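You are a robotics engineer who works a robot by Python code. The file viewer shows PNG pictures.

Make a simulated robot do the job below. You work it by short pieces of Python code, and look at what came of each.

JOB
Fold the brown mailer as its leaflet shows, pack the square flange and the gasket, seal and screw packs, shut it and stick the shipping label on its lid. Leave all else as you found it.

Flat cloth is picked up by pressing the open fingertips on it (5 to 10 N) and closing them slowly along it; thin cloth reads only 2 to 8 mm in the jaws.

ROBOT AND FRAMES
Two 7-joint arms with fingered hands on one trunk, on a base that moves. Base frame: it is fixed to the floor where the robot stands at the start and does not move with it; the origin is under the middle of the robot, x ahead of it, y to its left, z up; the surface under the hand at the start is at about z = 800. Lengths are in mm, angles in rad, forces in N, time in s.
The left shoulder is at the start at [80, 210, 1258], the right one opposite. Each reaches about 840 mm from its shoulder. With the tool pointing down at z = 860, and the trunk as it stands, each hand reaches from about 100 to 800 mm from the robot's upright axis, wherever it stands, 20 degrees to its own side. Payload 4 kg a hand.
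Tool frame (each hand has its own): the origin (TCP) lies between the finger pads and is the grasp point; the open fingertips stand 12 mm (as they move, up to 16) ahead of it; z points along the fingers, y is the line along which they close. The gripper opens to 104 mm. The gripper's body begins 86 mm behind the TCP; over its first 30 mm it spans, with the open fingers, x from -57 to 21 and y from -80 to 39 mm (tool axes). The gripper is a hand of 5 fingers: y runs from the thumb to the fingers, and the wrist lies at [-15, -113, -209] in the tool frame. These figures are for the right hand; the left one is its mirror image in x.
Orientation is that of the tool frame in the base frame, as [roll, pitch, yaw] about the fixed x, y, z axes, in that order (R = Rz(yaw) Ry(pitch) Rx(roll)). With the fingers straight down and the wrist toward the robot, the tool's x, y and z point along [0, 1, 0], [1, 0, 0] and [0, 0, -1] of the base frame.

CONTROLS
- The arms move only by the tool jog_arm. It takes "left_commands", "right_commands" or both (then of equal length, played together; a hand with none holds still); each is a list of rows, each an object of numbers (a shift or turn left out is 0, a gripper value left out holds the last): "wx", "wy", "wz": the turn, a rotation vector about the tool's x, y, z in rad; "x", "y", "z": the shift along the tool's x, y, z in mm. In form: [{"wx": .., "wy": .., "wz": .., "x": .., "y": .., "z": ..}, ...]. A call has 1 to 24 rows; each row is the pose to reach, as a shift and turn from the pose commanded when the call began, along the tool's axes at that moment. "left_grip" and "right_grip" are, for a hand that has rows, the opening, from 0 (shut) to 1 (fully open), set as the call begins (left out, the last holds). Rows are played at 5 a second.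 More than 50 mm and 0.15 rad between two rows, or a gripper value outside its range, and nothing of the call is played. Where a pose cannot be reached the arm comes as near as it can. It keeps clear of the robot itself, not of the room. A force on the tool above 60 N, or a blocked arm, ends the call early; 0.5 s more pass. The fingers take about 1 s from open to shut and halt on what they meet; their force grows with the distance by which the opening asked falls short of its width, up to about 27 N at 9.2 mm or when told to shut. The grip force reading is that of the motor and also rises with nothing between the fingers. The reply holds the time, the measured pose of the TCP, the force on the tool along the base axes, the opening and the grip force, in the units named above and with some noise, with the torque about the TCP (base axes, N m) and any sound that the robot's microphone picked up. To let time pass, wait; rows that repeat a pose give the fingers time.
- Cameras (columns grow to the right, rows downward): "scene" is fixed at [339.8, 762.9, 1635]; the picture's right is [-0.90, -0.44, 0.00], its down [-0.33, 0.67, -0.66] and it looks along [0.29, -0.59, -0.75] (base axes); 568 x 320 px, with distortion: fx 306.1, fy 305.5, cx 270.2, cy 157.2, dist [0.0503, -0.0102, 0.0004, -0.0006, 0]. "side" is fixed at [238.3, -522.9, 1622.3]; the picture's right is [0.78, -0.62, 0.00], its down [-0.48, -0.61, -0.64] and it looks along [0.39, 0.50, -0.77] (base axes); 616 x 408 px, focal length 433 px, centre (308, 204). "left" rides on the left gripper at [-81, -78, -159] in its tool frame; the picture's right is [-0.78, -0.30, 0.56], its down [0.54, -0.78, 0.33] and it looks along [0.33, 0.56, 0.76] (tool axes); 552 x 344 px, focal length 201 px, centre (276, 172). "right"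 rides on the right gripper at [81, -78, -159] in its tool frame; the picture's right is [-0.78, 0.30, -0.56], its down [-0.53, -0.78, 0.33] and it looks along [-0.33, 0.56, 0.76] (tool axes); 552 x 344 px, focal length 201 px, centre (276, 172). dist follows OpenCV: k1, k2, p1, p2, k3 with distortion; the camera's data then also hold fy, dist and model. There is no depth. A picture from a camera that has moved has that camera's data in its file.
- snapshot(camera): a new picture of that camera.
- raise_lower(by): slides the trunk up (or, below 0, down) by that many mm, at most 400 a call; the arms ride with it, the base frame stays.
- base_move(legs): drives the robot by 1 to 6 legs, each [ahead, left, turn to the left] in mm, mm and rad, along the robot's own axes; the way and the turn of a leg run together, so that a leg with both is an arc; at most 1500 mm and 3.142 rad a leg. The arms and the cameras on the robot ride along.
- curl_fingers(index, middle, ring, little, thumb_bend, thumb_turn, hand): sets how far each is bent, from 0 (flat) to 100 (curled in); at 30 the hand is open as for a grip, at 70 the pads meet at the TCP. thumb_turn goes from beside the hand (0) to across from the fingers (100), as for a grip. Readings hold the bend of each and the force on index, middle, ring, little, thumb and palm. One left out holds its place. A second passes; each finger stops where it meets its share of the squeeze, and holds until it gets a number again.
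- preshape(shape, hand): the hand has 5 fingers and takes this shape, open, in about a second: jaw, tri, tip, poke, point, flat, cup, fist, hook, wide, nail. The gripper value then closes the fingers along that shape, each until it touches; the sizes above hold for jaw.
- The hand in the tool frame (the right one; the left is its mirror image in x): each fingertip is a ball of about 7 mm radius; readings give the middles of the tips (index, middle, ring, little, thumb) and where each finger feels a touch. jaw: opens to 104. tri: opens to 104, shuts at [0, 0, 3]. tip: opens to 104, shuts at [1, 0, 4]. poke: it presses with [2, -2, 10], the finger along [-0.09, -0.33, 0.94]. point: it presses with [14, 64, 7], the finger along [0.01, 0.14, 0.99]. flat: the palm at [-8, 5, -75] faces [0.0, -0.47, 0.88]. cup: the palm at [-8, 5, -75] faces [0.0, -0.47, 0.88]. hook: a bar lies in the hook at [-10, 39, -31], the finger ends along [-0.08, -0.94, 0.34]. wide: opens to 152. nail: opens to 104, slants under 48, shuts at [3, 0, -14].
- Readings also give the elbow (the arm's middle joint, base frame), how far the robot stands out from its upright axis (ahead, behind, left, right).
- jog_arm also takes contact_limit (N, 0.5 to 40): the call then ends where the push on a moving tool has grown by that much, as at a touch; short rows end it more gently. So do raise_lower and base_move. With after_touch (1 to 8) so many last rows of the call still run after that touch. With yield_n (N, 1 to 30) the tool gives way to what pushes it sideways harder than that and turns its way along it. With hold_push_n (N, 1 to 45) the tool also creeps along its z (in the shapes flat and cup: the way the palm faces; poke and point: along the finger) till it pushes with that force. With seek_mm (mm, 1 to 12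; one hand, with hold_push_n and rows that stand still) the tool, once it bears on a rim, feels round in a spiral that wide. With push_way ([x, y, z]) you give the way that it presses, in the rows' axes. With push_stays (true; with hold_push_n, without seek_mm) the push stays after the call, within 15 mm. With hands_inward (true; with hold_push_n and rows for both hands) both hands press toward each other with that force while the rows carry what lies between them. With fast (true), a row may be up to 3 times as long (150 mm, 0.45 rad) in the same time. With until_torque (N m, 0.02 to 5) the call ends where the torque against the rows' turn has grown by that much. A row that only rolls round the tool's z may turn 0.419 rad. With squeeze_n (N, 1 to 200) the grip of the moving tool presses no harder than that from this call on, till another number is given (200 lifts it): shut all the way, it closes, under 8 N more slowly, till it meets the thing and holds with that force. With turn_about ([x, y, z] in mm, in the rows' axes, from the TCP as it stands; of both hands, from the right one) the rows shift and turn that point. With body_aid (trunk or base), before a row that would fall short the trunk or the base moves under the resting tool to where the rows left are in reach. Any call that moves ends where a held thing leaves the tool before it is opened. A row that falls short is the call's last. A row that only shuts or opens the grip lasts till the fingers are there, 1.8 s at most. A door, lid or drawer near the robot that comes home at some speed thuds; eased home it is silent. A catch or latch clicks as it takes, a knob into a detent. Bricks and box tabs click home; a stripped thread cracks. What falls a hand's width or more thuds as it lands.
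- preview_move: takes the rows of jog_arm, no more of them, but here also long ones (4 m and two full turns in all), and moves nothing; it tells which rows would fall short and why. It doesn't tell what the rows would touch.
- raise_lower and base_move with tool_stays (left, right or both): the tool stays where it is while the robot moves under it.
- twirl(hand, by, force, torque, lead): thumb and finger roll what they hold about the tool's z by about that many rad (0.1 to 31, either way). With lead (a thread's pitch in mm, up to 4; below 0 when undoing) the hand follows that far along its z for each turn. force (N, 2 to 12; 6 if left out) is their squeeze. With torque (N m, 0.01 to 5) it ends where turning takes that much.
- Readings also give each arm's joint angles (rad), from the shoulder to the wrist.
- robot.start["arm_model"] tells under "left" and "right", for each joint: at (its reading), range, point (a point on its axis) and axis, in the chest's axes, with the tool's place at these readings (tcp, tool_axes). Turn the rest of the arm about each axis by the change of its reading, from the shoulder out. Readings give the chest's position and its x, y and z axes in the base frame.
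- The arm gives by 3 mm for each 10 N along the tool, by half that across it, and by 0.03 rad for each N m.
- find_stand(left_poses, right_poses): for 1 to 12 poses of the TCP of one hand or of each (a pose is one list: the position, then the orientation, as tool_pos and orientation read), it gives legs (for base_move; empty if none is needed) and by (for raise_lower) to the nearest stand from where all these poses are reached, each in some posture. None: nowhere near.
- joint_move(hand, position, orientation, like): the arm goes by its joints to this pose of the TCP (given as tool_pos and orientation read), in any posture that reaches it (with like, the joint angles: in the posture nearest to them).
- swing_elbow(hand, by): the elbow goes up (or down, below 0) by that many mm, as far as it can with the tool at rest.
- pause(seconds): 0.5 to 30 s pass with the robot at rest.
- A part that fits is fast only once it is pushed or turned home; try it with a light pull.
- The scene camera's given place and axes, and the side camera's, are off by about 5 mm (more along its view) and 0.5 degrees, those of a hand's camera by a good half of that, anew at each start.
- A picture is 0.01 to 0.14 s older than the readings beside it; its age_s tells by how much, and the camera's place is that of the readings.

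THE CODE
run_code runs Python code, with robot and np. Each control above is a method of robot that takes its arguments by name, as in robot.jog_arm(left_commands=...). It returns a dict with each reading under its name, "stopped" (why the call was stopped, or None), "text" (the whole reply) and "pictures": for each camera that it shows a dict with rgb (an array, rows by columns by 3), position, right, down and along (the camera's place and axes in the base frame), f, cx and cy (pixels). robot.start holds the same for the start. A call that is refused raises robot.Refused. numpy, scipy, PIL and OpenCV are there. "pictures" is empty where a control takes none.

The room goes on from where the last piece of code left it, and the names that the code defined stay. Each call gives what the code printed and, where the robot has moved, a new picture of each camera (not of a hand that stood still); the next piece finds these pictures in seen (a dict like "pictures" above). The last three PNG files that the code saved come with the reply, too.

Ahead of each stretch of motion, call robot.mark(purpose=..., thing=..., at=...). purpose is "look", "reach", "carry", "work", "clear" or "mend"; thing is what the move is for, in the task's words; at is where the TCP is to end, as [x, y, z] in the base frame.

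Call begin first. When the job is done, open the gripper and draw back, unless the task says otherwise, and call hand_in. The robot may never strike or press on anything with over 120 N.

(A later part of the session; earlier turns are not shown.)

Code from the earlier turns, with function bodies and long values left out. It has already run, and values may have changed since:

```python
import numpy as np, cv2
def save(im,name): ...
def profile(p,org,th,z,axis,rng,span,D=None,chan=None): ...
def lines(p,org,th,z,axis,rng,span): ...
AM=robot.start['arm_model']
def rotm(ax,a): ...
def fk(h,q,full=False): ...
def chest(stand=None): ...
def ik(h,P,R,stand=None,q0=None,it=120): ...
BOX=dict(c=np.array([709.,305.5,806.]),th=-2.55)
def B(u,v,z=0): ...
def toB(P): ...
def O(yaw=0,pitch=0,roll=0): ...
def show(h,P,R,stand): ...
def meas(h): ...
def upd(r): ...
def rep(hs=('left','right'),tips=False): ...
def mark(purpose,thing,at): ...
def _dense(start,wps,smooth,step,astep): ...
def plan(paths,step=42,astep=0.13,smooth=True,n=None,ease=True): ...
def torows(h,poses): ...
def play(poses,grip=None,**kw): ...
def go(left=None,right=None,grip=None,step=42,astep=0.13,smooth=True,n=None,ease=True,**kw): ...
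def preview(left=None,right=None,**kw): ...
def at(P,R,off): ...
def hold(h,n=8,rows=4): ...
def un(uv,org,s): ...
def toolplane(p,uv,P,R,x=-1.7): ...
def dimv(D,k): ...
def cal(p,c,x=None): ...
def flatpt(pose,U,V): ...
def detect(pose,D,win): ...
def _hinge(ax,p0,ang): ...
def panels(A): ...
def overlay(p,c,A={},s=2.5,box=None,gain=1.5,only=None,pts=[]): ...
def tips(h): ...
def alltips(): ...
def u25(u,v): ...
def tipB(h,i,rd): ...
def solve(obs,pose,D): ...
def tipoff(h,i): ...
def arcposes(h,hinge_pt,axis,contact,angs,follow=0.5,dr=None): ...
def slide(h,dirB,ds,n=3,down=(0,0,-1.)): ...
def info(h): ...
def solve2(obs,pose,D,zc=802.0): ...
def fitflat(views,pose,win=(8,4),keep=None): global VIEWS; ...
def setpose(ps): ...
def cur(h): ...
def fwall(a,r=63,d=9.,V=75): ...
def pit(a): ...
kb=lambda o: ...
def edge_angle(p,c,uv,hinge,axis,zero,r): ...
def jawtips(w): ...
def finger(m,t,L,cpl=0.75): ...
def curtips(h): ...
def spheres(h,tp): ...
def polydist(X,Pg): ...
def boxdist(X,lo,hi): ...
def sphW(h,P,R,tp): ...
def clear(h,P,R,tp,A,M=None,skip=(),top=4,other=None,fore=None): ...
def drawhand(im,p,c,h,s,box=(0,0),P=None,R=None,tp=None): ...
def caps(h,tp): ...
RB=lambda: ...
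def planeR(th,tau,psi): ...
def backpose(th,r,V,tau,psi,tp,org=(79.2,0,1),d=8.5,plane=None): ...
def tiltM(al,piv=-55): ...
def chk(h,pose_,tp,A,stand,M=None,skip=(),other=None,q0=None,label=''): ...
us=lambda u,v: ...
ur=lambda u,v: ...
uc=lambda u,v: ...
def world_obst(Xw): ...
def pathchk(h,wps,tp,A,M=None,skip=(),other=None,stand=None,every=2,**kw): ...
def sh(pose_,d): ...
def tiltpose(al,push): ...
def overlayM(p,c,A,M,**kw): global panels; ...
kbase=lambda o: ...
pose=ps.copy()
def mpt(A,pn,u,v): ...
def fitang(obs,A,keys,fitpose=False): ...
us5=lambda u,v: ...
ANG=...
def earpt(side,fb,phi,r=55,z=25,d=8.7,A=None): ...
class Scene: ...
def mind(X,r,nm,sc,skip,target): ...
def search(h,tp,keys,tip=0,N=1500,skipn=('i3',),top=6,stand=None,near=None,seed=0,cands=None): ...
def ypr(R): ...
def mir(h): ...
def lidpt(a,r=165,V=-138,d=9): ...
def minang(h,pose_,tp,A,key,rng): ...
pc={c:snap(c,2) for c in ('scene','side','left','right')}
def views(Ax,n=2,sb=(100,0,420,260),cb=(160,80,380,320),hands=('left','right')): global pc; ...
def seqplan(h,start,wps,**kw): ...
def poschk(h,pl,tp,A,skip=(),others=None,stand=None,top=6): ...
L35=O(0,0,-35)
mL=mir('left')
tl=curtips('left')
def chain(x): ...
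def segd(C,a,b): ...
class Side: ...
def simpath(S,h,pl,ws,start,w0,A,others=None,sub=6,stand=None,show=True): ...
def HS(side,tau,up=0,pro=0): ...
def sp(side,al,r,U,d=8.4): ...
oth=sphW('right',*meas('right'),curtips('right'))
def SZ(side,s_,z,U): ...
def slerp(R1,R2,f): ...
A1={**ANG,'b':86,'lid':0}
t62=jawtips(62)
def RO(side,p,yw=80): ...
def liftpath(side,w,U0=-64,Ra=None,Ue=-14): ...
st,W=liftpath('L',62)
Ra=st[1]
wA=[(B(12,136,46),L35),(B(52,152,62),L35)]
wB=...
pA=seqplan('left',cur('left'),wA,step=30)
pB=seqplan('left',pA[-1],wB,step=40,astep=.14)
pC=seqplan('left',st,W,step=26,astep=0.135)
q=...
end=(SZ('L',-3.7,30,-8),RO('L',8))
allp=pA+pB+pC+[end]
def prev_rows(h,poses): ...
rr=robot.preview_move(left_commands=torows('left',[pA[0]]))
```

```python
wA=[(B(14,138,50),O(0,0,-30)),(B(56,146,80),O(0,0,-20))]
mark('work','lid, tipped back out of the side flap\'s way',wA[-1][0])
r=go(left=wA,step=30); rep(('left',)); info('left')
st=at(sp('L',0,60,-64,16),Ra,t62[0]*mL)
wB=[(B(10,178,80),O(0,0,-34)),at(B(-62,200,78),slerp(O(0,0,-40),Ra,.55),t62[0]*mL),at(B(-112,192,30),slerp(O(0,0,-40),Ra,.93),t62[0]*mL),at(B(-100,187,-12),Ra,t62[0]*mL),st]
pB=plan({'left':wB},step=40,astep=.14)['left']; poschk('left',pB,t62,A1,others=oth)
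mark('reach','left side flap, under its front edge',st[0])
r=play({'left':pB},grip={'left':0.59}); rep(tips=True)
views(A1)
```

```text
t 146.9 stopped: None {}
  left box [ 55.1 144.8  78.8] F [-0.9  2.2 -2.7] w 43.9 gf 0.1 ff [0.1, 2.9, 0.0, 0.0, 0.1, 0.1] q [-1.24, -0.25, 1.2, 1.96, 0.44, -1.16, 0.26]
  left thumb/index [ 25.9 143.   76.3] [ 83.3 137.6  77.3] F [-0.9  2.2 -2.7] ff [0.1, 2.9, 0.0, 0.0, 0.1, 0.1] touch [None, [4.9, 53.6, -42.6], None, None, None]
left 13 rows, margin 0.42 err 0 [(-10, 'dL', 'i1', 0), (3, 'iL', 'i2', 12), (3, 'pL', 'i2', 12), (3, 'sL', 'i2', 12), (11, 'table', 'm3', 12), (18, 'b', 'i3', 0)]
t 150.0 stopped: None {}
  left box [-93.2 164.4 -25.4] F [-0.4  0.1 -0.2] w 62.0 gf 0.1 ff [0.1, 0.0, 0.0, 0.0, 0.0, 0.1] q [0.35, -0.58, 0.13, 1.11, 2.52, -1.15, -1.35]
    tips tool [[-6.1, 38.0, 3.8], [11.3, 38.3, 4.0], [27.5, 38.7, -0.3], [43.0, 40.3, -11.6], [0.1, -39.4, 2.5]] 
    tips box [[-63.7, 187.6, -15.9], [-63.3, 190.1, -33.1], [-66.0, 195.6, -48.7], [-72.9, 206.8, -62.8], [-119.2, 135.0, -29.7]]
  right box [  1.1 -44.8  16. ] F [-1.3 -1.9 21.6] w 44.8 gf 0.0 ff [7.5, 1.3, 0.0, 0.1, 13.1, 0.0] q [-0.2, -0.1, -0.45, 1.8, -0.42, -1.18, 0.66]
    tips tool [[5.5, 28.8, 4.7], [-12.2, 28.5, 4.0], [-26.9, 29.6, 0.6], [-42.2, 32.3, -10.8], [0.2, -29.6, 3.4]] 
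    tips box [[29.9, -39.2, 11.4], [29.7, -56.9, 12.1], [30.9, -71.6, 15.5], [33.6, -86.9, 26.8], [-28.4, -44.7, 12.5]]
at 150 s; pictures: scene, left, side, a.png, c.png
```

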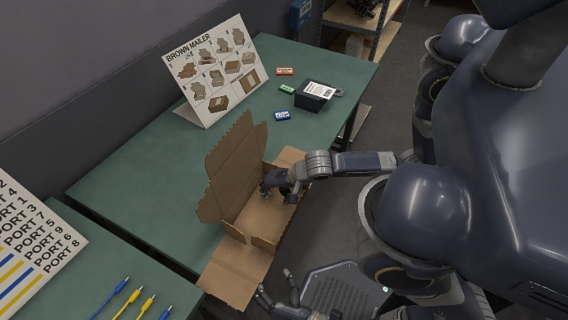

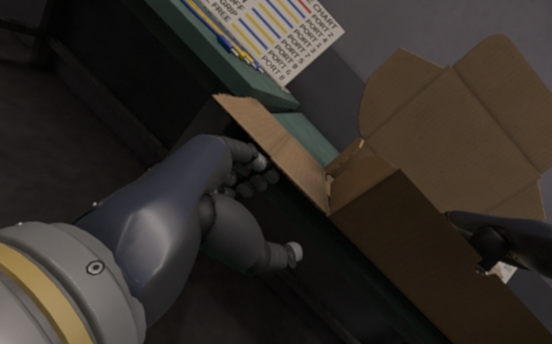

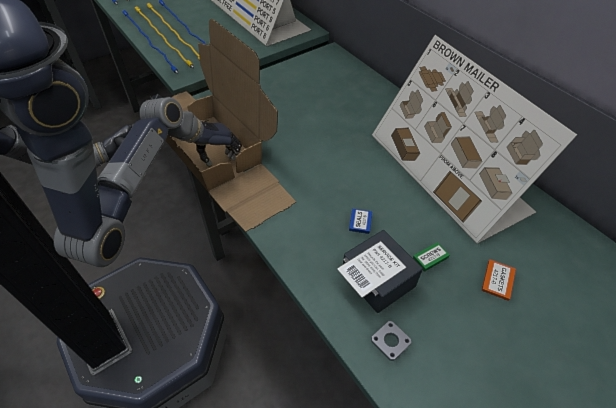

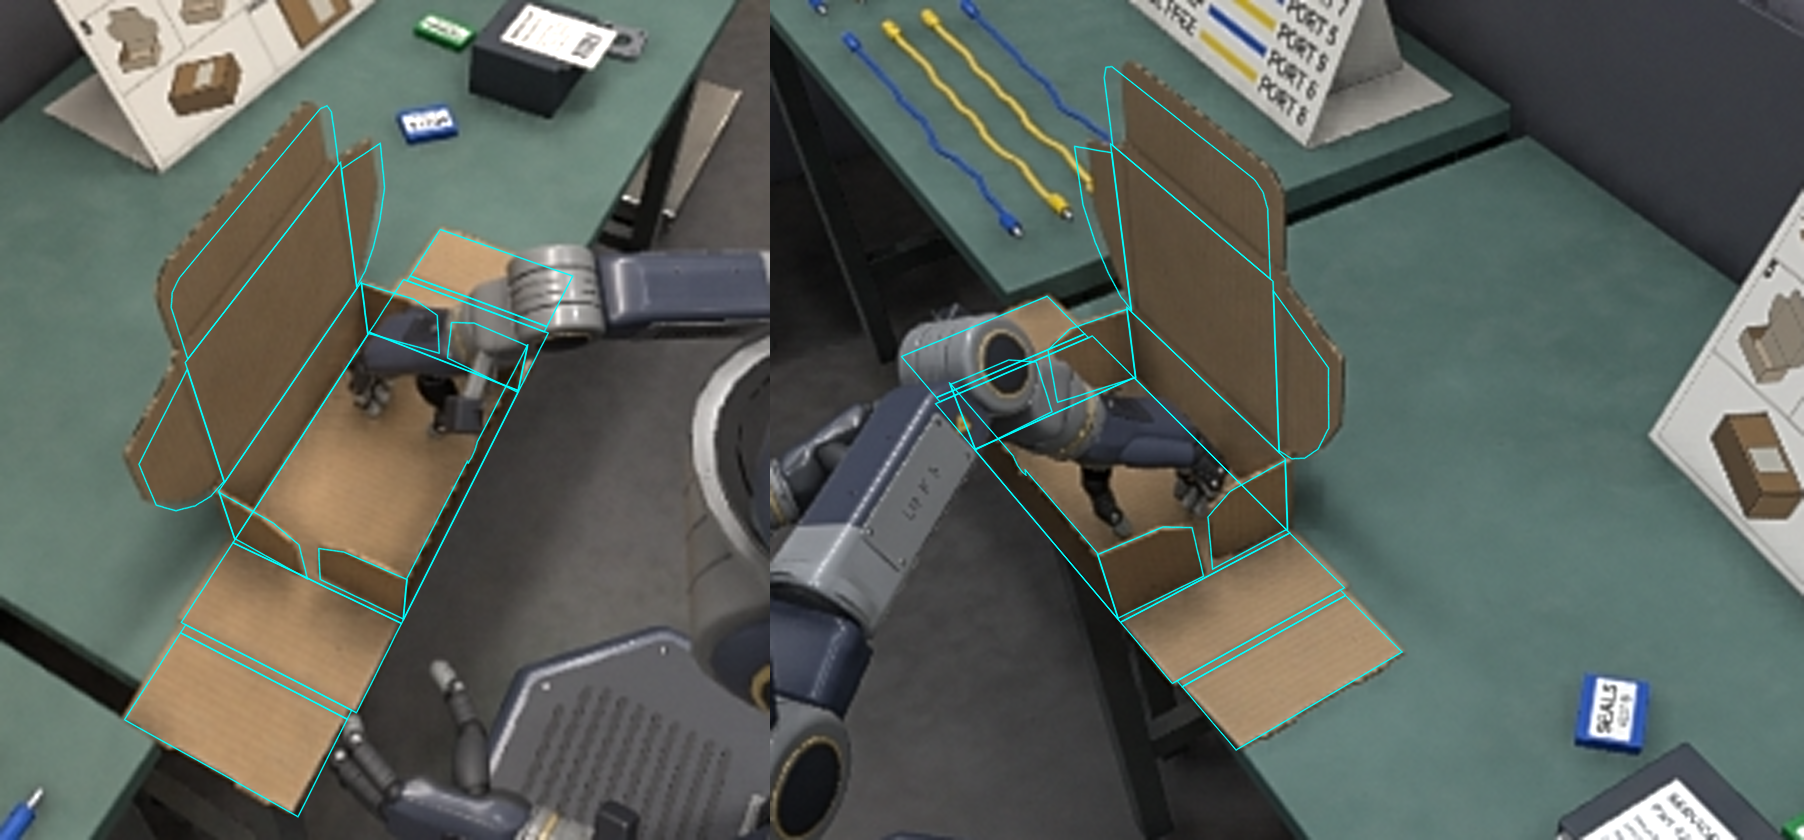

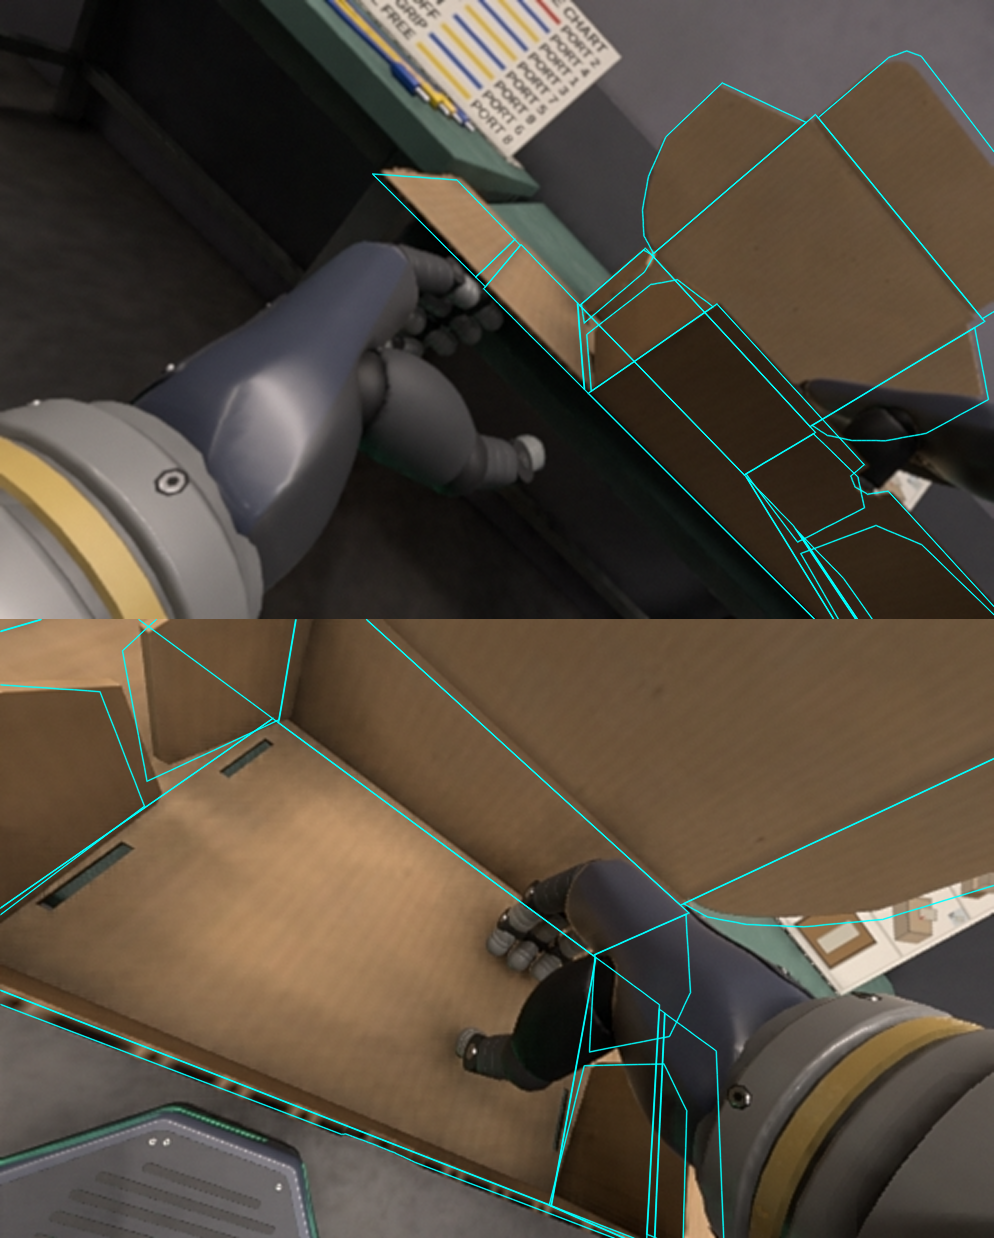

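```python
print(pose)
ANG.update(b=83.5,lid=-1.5,ebL=82,efL=91,f=88)
a=overlay(pc['scene'],'scene',None,s=8,box=(188,225,300,320),gain=1.3)
b=overlay(pc['side'],'side',None,s=8,box=(195,140,307,235),gain=1.3)
save(np.hstack([a,b]),'a.png')
```

```text
[571.5 311.6 802.   -0.4]
at 150 s; pictures: a.png
```

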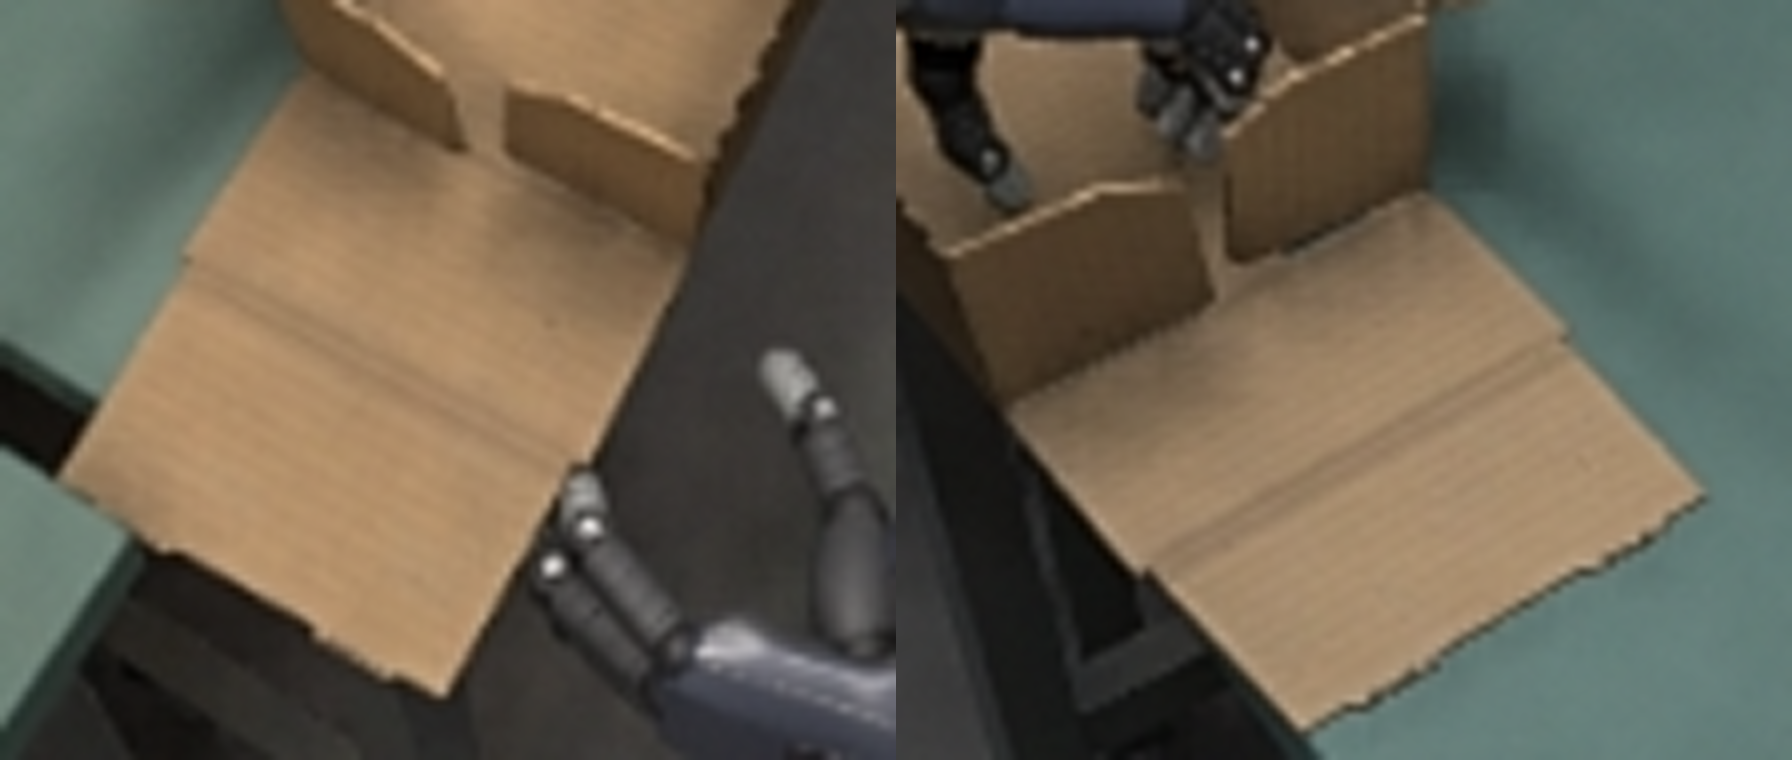

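```python
def U8(x,y,org,s=8): return np.array([(x+.5)/s-.5+org[0],(y+.5)/s-.5+org[1]])
obs=[('scene',pc['scene'],'iL',-75,284.5,U8(445,699,(188,225))),('scene',pc['scene'],'sL',79.2,203.2,U8(184,258,(188,225))),('scene',pc['scene'],'sL',-79.2,203.2,U8(585,466,(188,225))),
     ('side',pc['side'],'iR',75,-284.5,U8(1706-896,494,(195,140))),('side',pc['side'],'iR',-75,-284.5,U8(1305-896,735,(195,140))),('side',pc['side'],'sR',79.2,-203.2,U8(1568-896,334,(195,140))),('side',pc['side'],'sR',-79.2,-203.2,U8(1142-896,577,(195,140)))]
fitang(obs,ANG,[],fitpose=True)
print(fitflat([('scene',pc['scene']),('side',pc['side']),('left',pc['left'])],pose,(5,3),keep=lambda o:(o[1]=='U' and abs(o[4])>130 and o[2]=='a') or (o[1]=='V' and abs(o[4])<75 and o[2] not in('e','d'))))
```

```text
{} [574.3 310.6  -0.5] res [0.6, -0.1, 0.0, -0.2, -0.1, -0.5, 0.4, -0.2, -0.8, -0.0, -0.1, -0.1, -0.1, -0.9]
(array([675.8, 310.5, 802. ,  -0.9]), 14, 0.3915271401705711)
at 150 s; pictures: none, as the robot has not moved
```

```python
BOX.update(c=np.array([574.2,310.7,800.]),th=-0.55)
save(np.vstack([overlay(pc[h],h,ANG,s=2.2,gain=1.5) for h in ('left','right')]),'c.png')
print(tips('left').round(1).tolist())
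tl=curtips('left')
st_,W=liftpath('L',62,U0=-64)
pC=plan({'left':W},step=24,astep=0.135)['left']
S=Side('L'); simpath(S,'left',pC,[62]*len(pC),cur('left'),62,ANG,oth)
print('thumb',toB(pC[-1][0]+pC[-1][1]@(jawtips(62)[4]*mL)))
prev_rows('left',pC+[(SZ('L',-3.7,30,-8),RO('L',8))])
```

```text
[[-67.0, 188.3, -15.9], [-66.6, 190.8, -33.1], [-69.3, 196.4, -48.7], [-76.2, 207.5, -62.8], [-122.3, 135.6, -29.7]]
0 w 62 [4.0, 0.0, 0.0] {('p', 'i2'): (np.float64(0.2), 2)} | mg 0.57 e0 [(9, 'table', 'm3'), (37, 'base', 't3')]
1 w 62 [21.0, -0.0, 0.0] {('w', 'i3'): (np.float64(1.3), 60)} | mg 0.57 e0 [(6, 'table', 'm3'), (33, 'base', 't3')]
2 w 62 [34.0, -0.0, 0.0] {('w', 'i3'): (np.float64(1.9), 64)} | mg 0.55 e0 [(5, 'table', 'r3'), (35, 'base', 't3')]
3 w 62 [42.0, -0.0, 0.0] {('w', 'i3'): (np.float64(2.2), 67)} | mg 0.49 e0 [(6, 'table', 'r3'), (37, 'base', 't3')]
4 w 62 [47.0, -0.0, 0.0] {('w', 'i3'): (np.float64(2.1), 71)} | mg 0.44 e0 [(5, 'table', 'l3'), (38, 'base', 't3')]
5 w 62 [51.0, -0.0, 0.0] {('w', 'i3'): (np.float64(2.0), 74)} | mg 0.39 e0 [(11, 'table', 'l3'), (39, 'base', 't3')]
6 w 62 [55.0, 0.0, 0.0] {('w', 'i3'): (np.float64(1.0), 77), ('p', 'i3'): (np.float64(1.0), 0)} | mg 0.35 e0 [(20, 'table', 'l3'), (40, 'base', 't3')]
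7 w 62 [59.0, 2.0, 0.0] {('p', 'i3'): (np.float64(1.9), 4)} | mg 0.32 e0 [(31, 'table', 'l3'), (41, 'base', 't3')]
8 w 62 [63.0, 4.0, 0.0] {('p', 'i3'): (np.float64(0.9), 7), ('i', 'i3'): (np.float64(0.9), 0)} | mg 0.30 e0 [(41, 'efL', 'i3'), (42, 'base', 't3')]
9 w 62 [66.0, 6.0, 2.0] {('i', 'i3'): (np.float64(1.7), 5)} | mg 0.29 e0 [(35, 'table', 't3'), (39, 'efL', 'i3')]
10 w 62 [68.0, 8.0, 4.0] {('i', 'i3'): (np.float64(1.6), 9)} | mg 0.30 e0 [(28, 'table', 't3'), (37, 'efL', 'i3')]
11 w 62 [70.0, 10.0, 6.0] {('i', 'i3'): (np.float64(1.6), 15)} | mg 0.31 e0 [(24, 'table', 't3'), (37, 'efL', 'i3')]
12 w 62 [72.0, 12.0, 9.0] {('i', 'i3'): (np.float64(1.5), 22)} | mg 0.32 e0 [(29, 'table', 't3'), (38, 'efL', 'i3')]
13 w 62 [74.0, 15.0, 13.0] {('i', 'i3'): (np.float64(1.4), 32)} | mg 0.34 e0 [(41, 'efL', 'i3'), (42, 'table', 't3')]
14 w 62 [79.0, 17.0, 15.0] {('i', 'i3'): (np.float64(1.3), 39)} | mg 0.37 e0 [(43, 'efL', 't3'), (44, 'ebL', 't3')]
15 w 62 [90.0, 17.0, 14.0] {('i', 'i3'): (np.float64(1.4), 36)} | mg 0.41 e0 [(28, 'efL', 't3'), (29, 'ebL', 't3')]
16 w 62 [90.0, 32.0, 28.0] {('i', 'i3'): (np.float64(2.4), 41)} | mg 0.45 e0 [(12, 'efL', 't3'), (20, 'ebL', 't3')]
17 w 62 [90.0, 44.0, 37.0] {('i', 'i3'): (np.float64(2.7), 45), ('i', 'm3'): (np.float64(0.2), 43)} | mg 0.46 e0 [(5, 'efL', 't3'), (19, 'ebL', 't3')]
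18 w 62 [90.0, 61.0, 37.0] {('w', 't3'): (np.float64(0.7), 42), ('i', 'i3'): (np.float64(1.1), 49), ('i', 'm3'): (np.float64(1.7), 46)} | mg 0.45 e0 [(4, 'efL', 't3'), (19, 'ebL', 't3')]
19 w 62 [89.0, 66.0, 38.0] {('w', 't3'): (np.float64(1.2), 40), ('i', 'i3'): (np.float64(0.6), 51), ('i', 'm3'): (np.float64(2.1), 48)} | mg 0.44 e0 [(4, 'efL', 't3'), (19, 'ebL', 't3')]
thumb [-20.  135.6  41.3]
21 every row is in reach
left fingertips at the last pose, as now bent (base frame): [[569.0, 394.0, 833.0], [585.0, 397.0, 833.0], [601.0, 400.0, 837.0], [617.0, 402.0, 849.0], [562.0, 470.0, 823.0]]
at 150 s; pictures: scene, side, c.png
```

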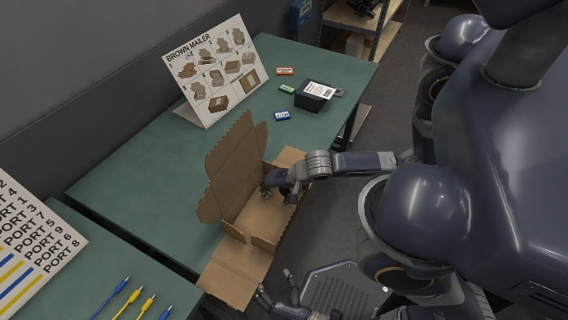

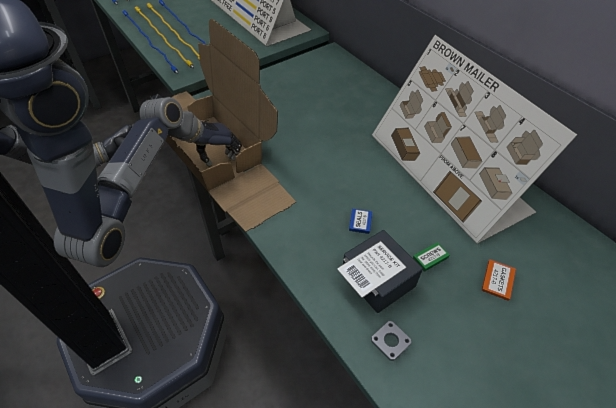

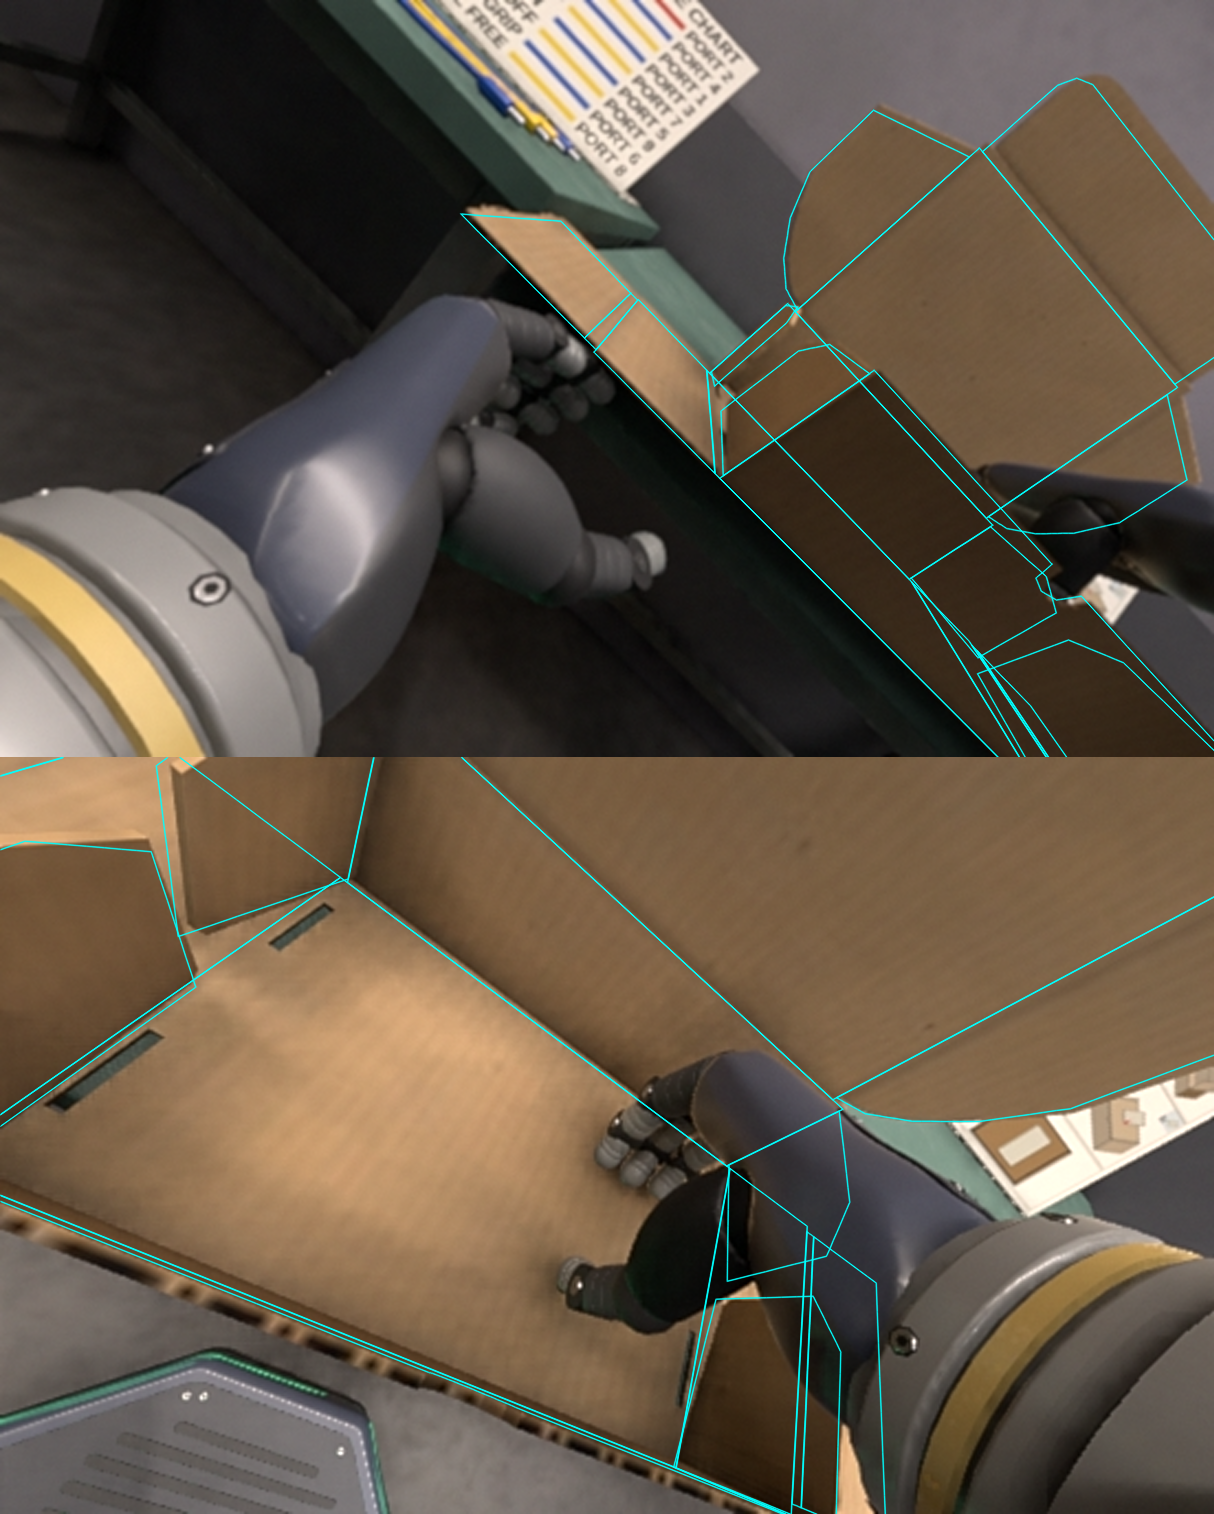

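```python
ANG.update(f=86)
st_,W=liftpath('L',62,U0=-66)
pC=plan({'left':W[:5]},step=24,astep=0.135)['left']
S=Side('L'); simpath(S,'left',pC,[62]*len(pC),cur('left'),62,ANG,oth,show=False); print(S.x,S.con)
mark('work','left side wall',W[4][0])
r=play({'left':pC}); rep(); info('left')
views({**ANG,**S.A()})
```

```text
[81.1 17.3 14.7] {('i', 'i3'): (np.float64(1.3), 39)}
t 154.1 stopped: None {}
  left box [-14.4 153.4  96. ] F [0.1 0.1 0.1] w 61.9 gf 0.1 ff [0.7, 0.1, 0.0, 0.1, 0.0, 0.0] q [-1.5, -0.34, 1.74, 1.22, 1.96, -1.74, -1.83]
  right box [  0.2 -42.5  14.6] F [-1.1 -1.3 21.9] w 45.4 gf 0.1 ff [5.4, 0.7, 0.1, 0.0, 14.7, 0.1] q [-0.2, -0.1, -0.45, 1.8, -0.42, -1.18, 0.66]
  left thumb/index [-17.6 171.7  61.2] [-15.3 129.9 126.4] F [0.1 0.1 0.1] ff [0.7, 0.1, 0.0, 0.1, 0.0, 0.0] touch [[-9.1, 40.4, 11.7], None, None, None, None]
at 154 s; pictures: scene, left, side, a.png, c.png
```

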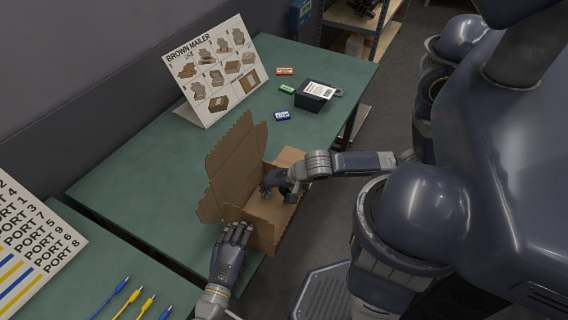

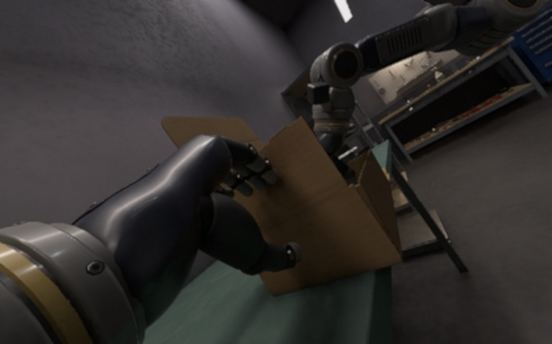

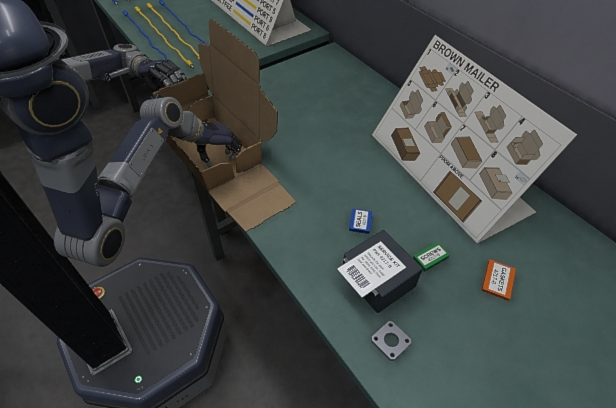

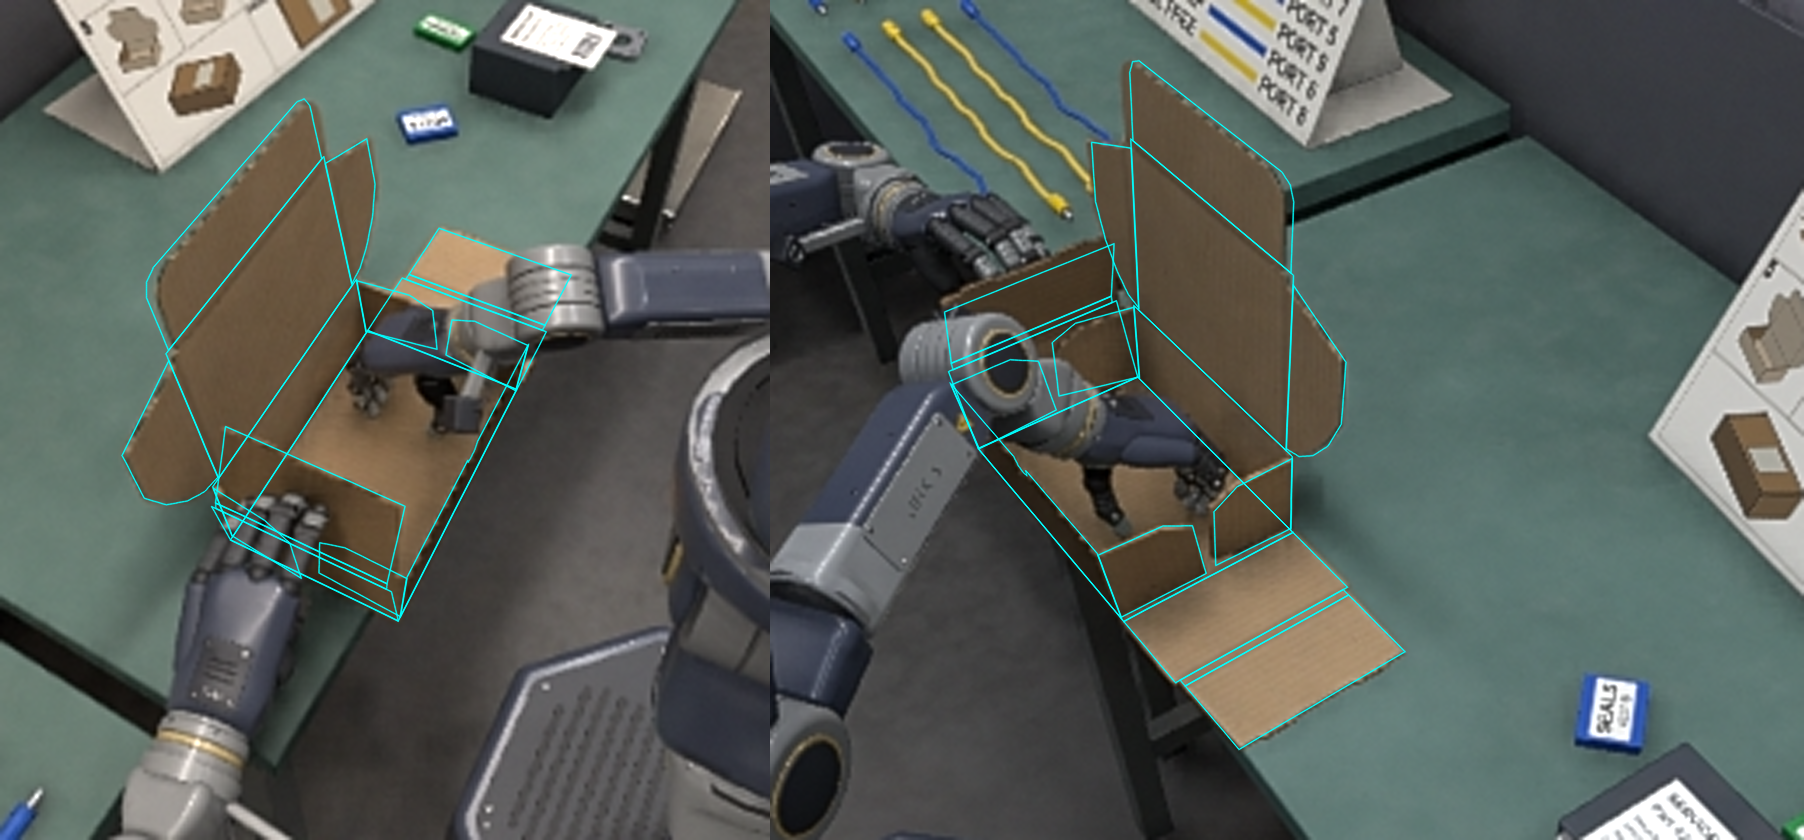

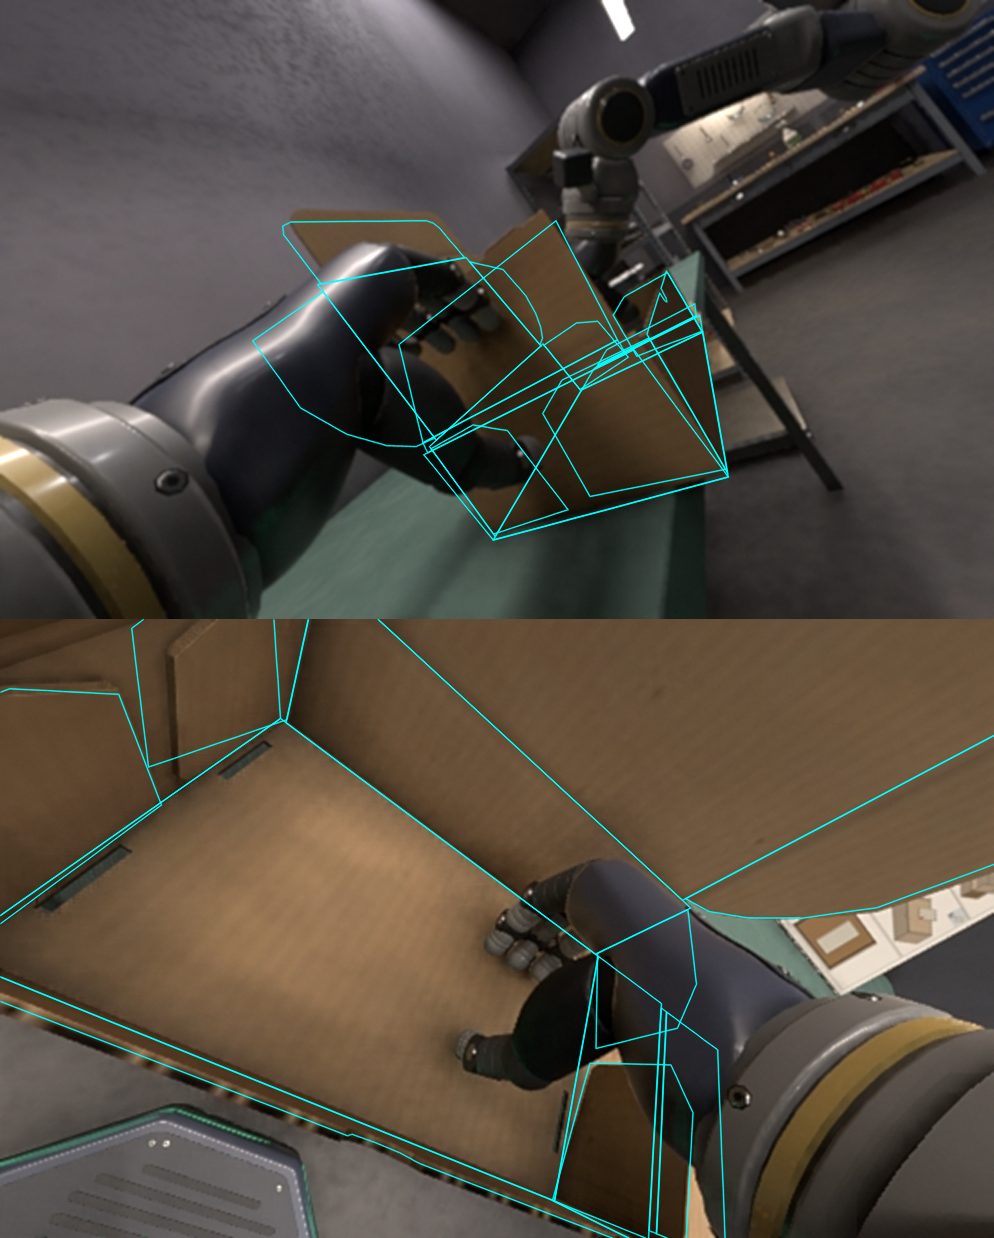

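```python
import copy
ANG.update(ebL=88,b=84.5)
def rollstages(side,Ue=-14,yw=80):
    h='left' if side=='L' else 'right'; m=mir(h)
    def pz(w,s_,z,p,tip=0): return at(SZ(side,s_,z,Ue),RO(side,p,yw),jawtips(w)[tip]*m)
    C=[pz(62,-30,116,50),pz(62,-50,94,38),pz(62,-57,68,24)]
    D=[pz(40,-44,56,18),pz(40,-43,42,10)]
    E=[(SZ(side,-3.7,33,Ue+4),RO(side,8,yw+6))]
    return C,D,E
C_,D_,E_=rollstages('L')
S2=copy.deepcopy(S)
p1=plan({'left':C_},step=20,astep=.12)['left']; simpath(S2,'left',p1,[62]*len(p1),cur('left'),62,ANG,oth)
p2=seqplan('left',p1[-1],D_,n=3,ease=False); simpath(S2,'left',p2,[48,40,40],p1[-1],62,ANG,oth)
p3=seqplan('left',p2[-1],E_,n=3,ease=False); simpath(S2,'left',p3,[26,14,8],p2[-1],40,ANG,oth)
for p,w in((p1[-1],62),(p2[0],48),(p2[-1],40),(p3[0],26),(p3[-1],8)): print([np.round(toB(p[0]+p[1]@(jawtips(w)[k]*mL))-[0,126,0]).tolist() for k in(0,1,2,4)])
```

```text
0 w 62 [85.0, 17.0, 15.0] {('i', 'i3'): (np.float64(1.3), 39)} | mg 0.39 e0 [(32, 'efL', 't3'), (37, 'ebL', 't3')]
1 w 62 [90.0, 25.0, 22.0] {('i', 'i3'): (np.float64(2.0), 39)} | mg 0.43 e0 [(18, 'efL', 't3'), (26, 'ebL', 't3')]
2 w 62 [90.0, 36.0, 32.0] {('i', 'i3'): (np.float64(2.7), 42)} | mg 0.46 e0 [(9, 'efL', 't3'), (21, 'ebL', 't3')]
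3 w 62 [90.0, 48.0, 37.0] {('i', 'i3'): (np.float64(2.4), 45), ('i', 'm3'): (np.float64(0.6), 42)} | mg 0.47 e0 [(6, 'efL', 't3'), (20, 'ebL', 't3')]
4 w 62 [87.0, 63.0, 38.0] {('w', 't3'): (np.float64(0.6), 43), ('i', 'i3'): (np.float64(1.1), 51), ('i', 'm3'): (np.float64(1.6), 48)} | mg 0.46 e0 [(6, 'efL', 't3'), (20, 'ebL', 't3')]
5 w 62 [85.0, 74.0, 38.0] {('w', 't3'): (np.float64(1.4), 39), ('i', 'i3'): (np.float64(0.1), 56), ('i', 'm3'): (np.float64(2.4), 54)} | mg 0.43 e0 [(7, 'efL', 't3'), (21, 'ebL', 't3')]
6 w 62 [84.0, 78.0, 38.0] {('w', 't3'): (np.float64(1.6), 38), ('i', 'm3'): (np.float64(2.4), 57)} | mg 0.42 e0 [(8, 'efL', 't3'), (21, 'ebL', 't3')]
0 w 48 [86.0, 90.0, 37.0] {('w', 't3'): (np.float64(3.1), 39), ('i', 'm3'): (np.float64(2.8), 47)} | mg 0.37 e0 [(6, 'efL', 't3'), (19, 'ebL', 't3')]
1 w 40 [88.0, 101.0, 37.0] {('w', 't3'): (np.float64(4.5), 37), ('i', 'm3'): (np.float64(2.2), 45), ('i', 'r3'): (np.float64(0.9), 39)} | mg 0.32 e0 [(5, 'efL', 't3'), (17, 'ebL', 't3')]
2 w 40 [85.0, 107.0, 38.0] {('w', 't3'): (np.float64(4.5), 33), ('i', 'm3'): (np.float64(1.8), 52), ('i', 'r3'): (np.float64(0.9), 47)} | mg 0.27 e0 [(6, 'efL', 't3'), (18, 'ebL', 't3')]
0 w 26 [88.0, 108.0, 50.0] {('w', 't3'): (np.float64(7.5), 31), ('i', 'm3'): (np.float64(0.8), 46), ('i', 'r3'): (np.float64(2.8), 41)} | mg 0.21 e0 [(3, 'efL', 't3'), (14, 'ebL', 't3')]
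1 w 14 [89.0, 106.0, 66.0] {('w', 't3'): (np.float64(14.6), 29), ('i', 'r3'): (np.float64(2.7), 40), ('i', 'l3'): (np.float64(2.9), 27)} | mg 0.17 e0 [(2, 'efL', 't3'), (7, 'ebL', 'l2')]
2 w 8 [87.0, 103.0, 77.0] {('w', 't3'): (np.float64(13.4), 27), ('i', 'r3'): (np.float64(1.8), 43), ('i', 'l3'): (np.float64(3.0), 31)} | mg 0.12 e0 [(3, 'ebL', 'l2'), (3, 'efL', 't3')]
[[-14.0, -57.0, 68.0], [2.0, -55.0, 68.0], [19.0, -50.0, 72.0], [-21.0, 13.0, 38.0]]
[[-13.0, -48.0, 59.0], [3.0, -46.0, 59.0], [19.0, -42.0, 63.0], [-18.0, 11.0, 40.0]]
[[-14.0, -43.0, 42.0], [3.0, -40.0, 42.0], [19.0, -37.0, 46.0], [-18.0, 11.0, 34.0]]
[[-15.0, -32.0, 38.0], [2.0, -30.0, 38.0], [18.0, -28.0, 42.0], [-15.0, 8.0, 32.0]]
[[-15.0, -15.0, 31.0], [2.0, -14.0, 31.0], [18.0, -14.0, 35.0], [-11.0, 8.0, 28.0]]
at 154 s; pictures: none, as the robot has not moved
```

```python
simpath(S,'left',p1,[62]*len(p1),cur('left'),62,ANG,oth,show=False)
mark('work','left inner flap, rolled over',p1[-1][0])
r=play({'left':p1}); rep(); info('left')
views({**ANG,**S.A()},sb=(120,40,300,220),cb=(190,170,320,300))
```

```text
t 156.0 stopped: None {}
  left box [-14.6 103.7  57. ] F [-1.3 -0.8  2.2] w 63.5 gf 0.0 ff [0.3, 2.0, 0.0, 0.1, 0.0, 0.0] q [-1.38, -0.3, 1.44, 1.65, 1.35, -1.45, -1.46]
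  right box [ -0.3 -43.   14.6] F [-1.9 -2.  20.4] w 44.4 gf 0.1 ff [2.0, 2.6, 0.0, 0.0, 16.2, 0.0] q [-0.2, -0.1, -0.45, 1.8, -0.42, -1.18, 0.66]
  left thumb/index [-20.6 138.2  38.8] [-14.1  67.   68.9] F [-1.3 -0.8  2.2] ff [0.3, 2.0, 0.0, 0.1, 0.0, 0.0] touch [None, [13.8, 37.4, 10.6], None, None, None]
at 156 s; pictures: scene, left, side, a.png, c.png
```

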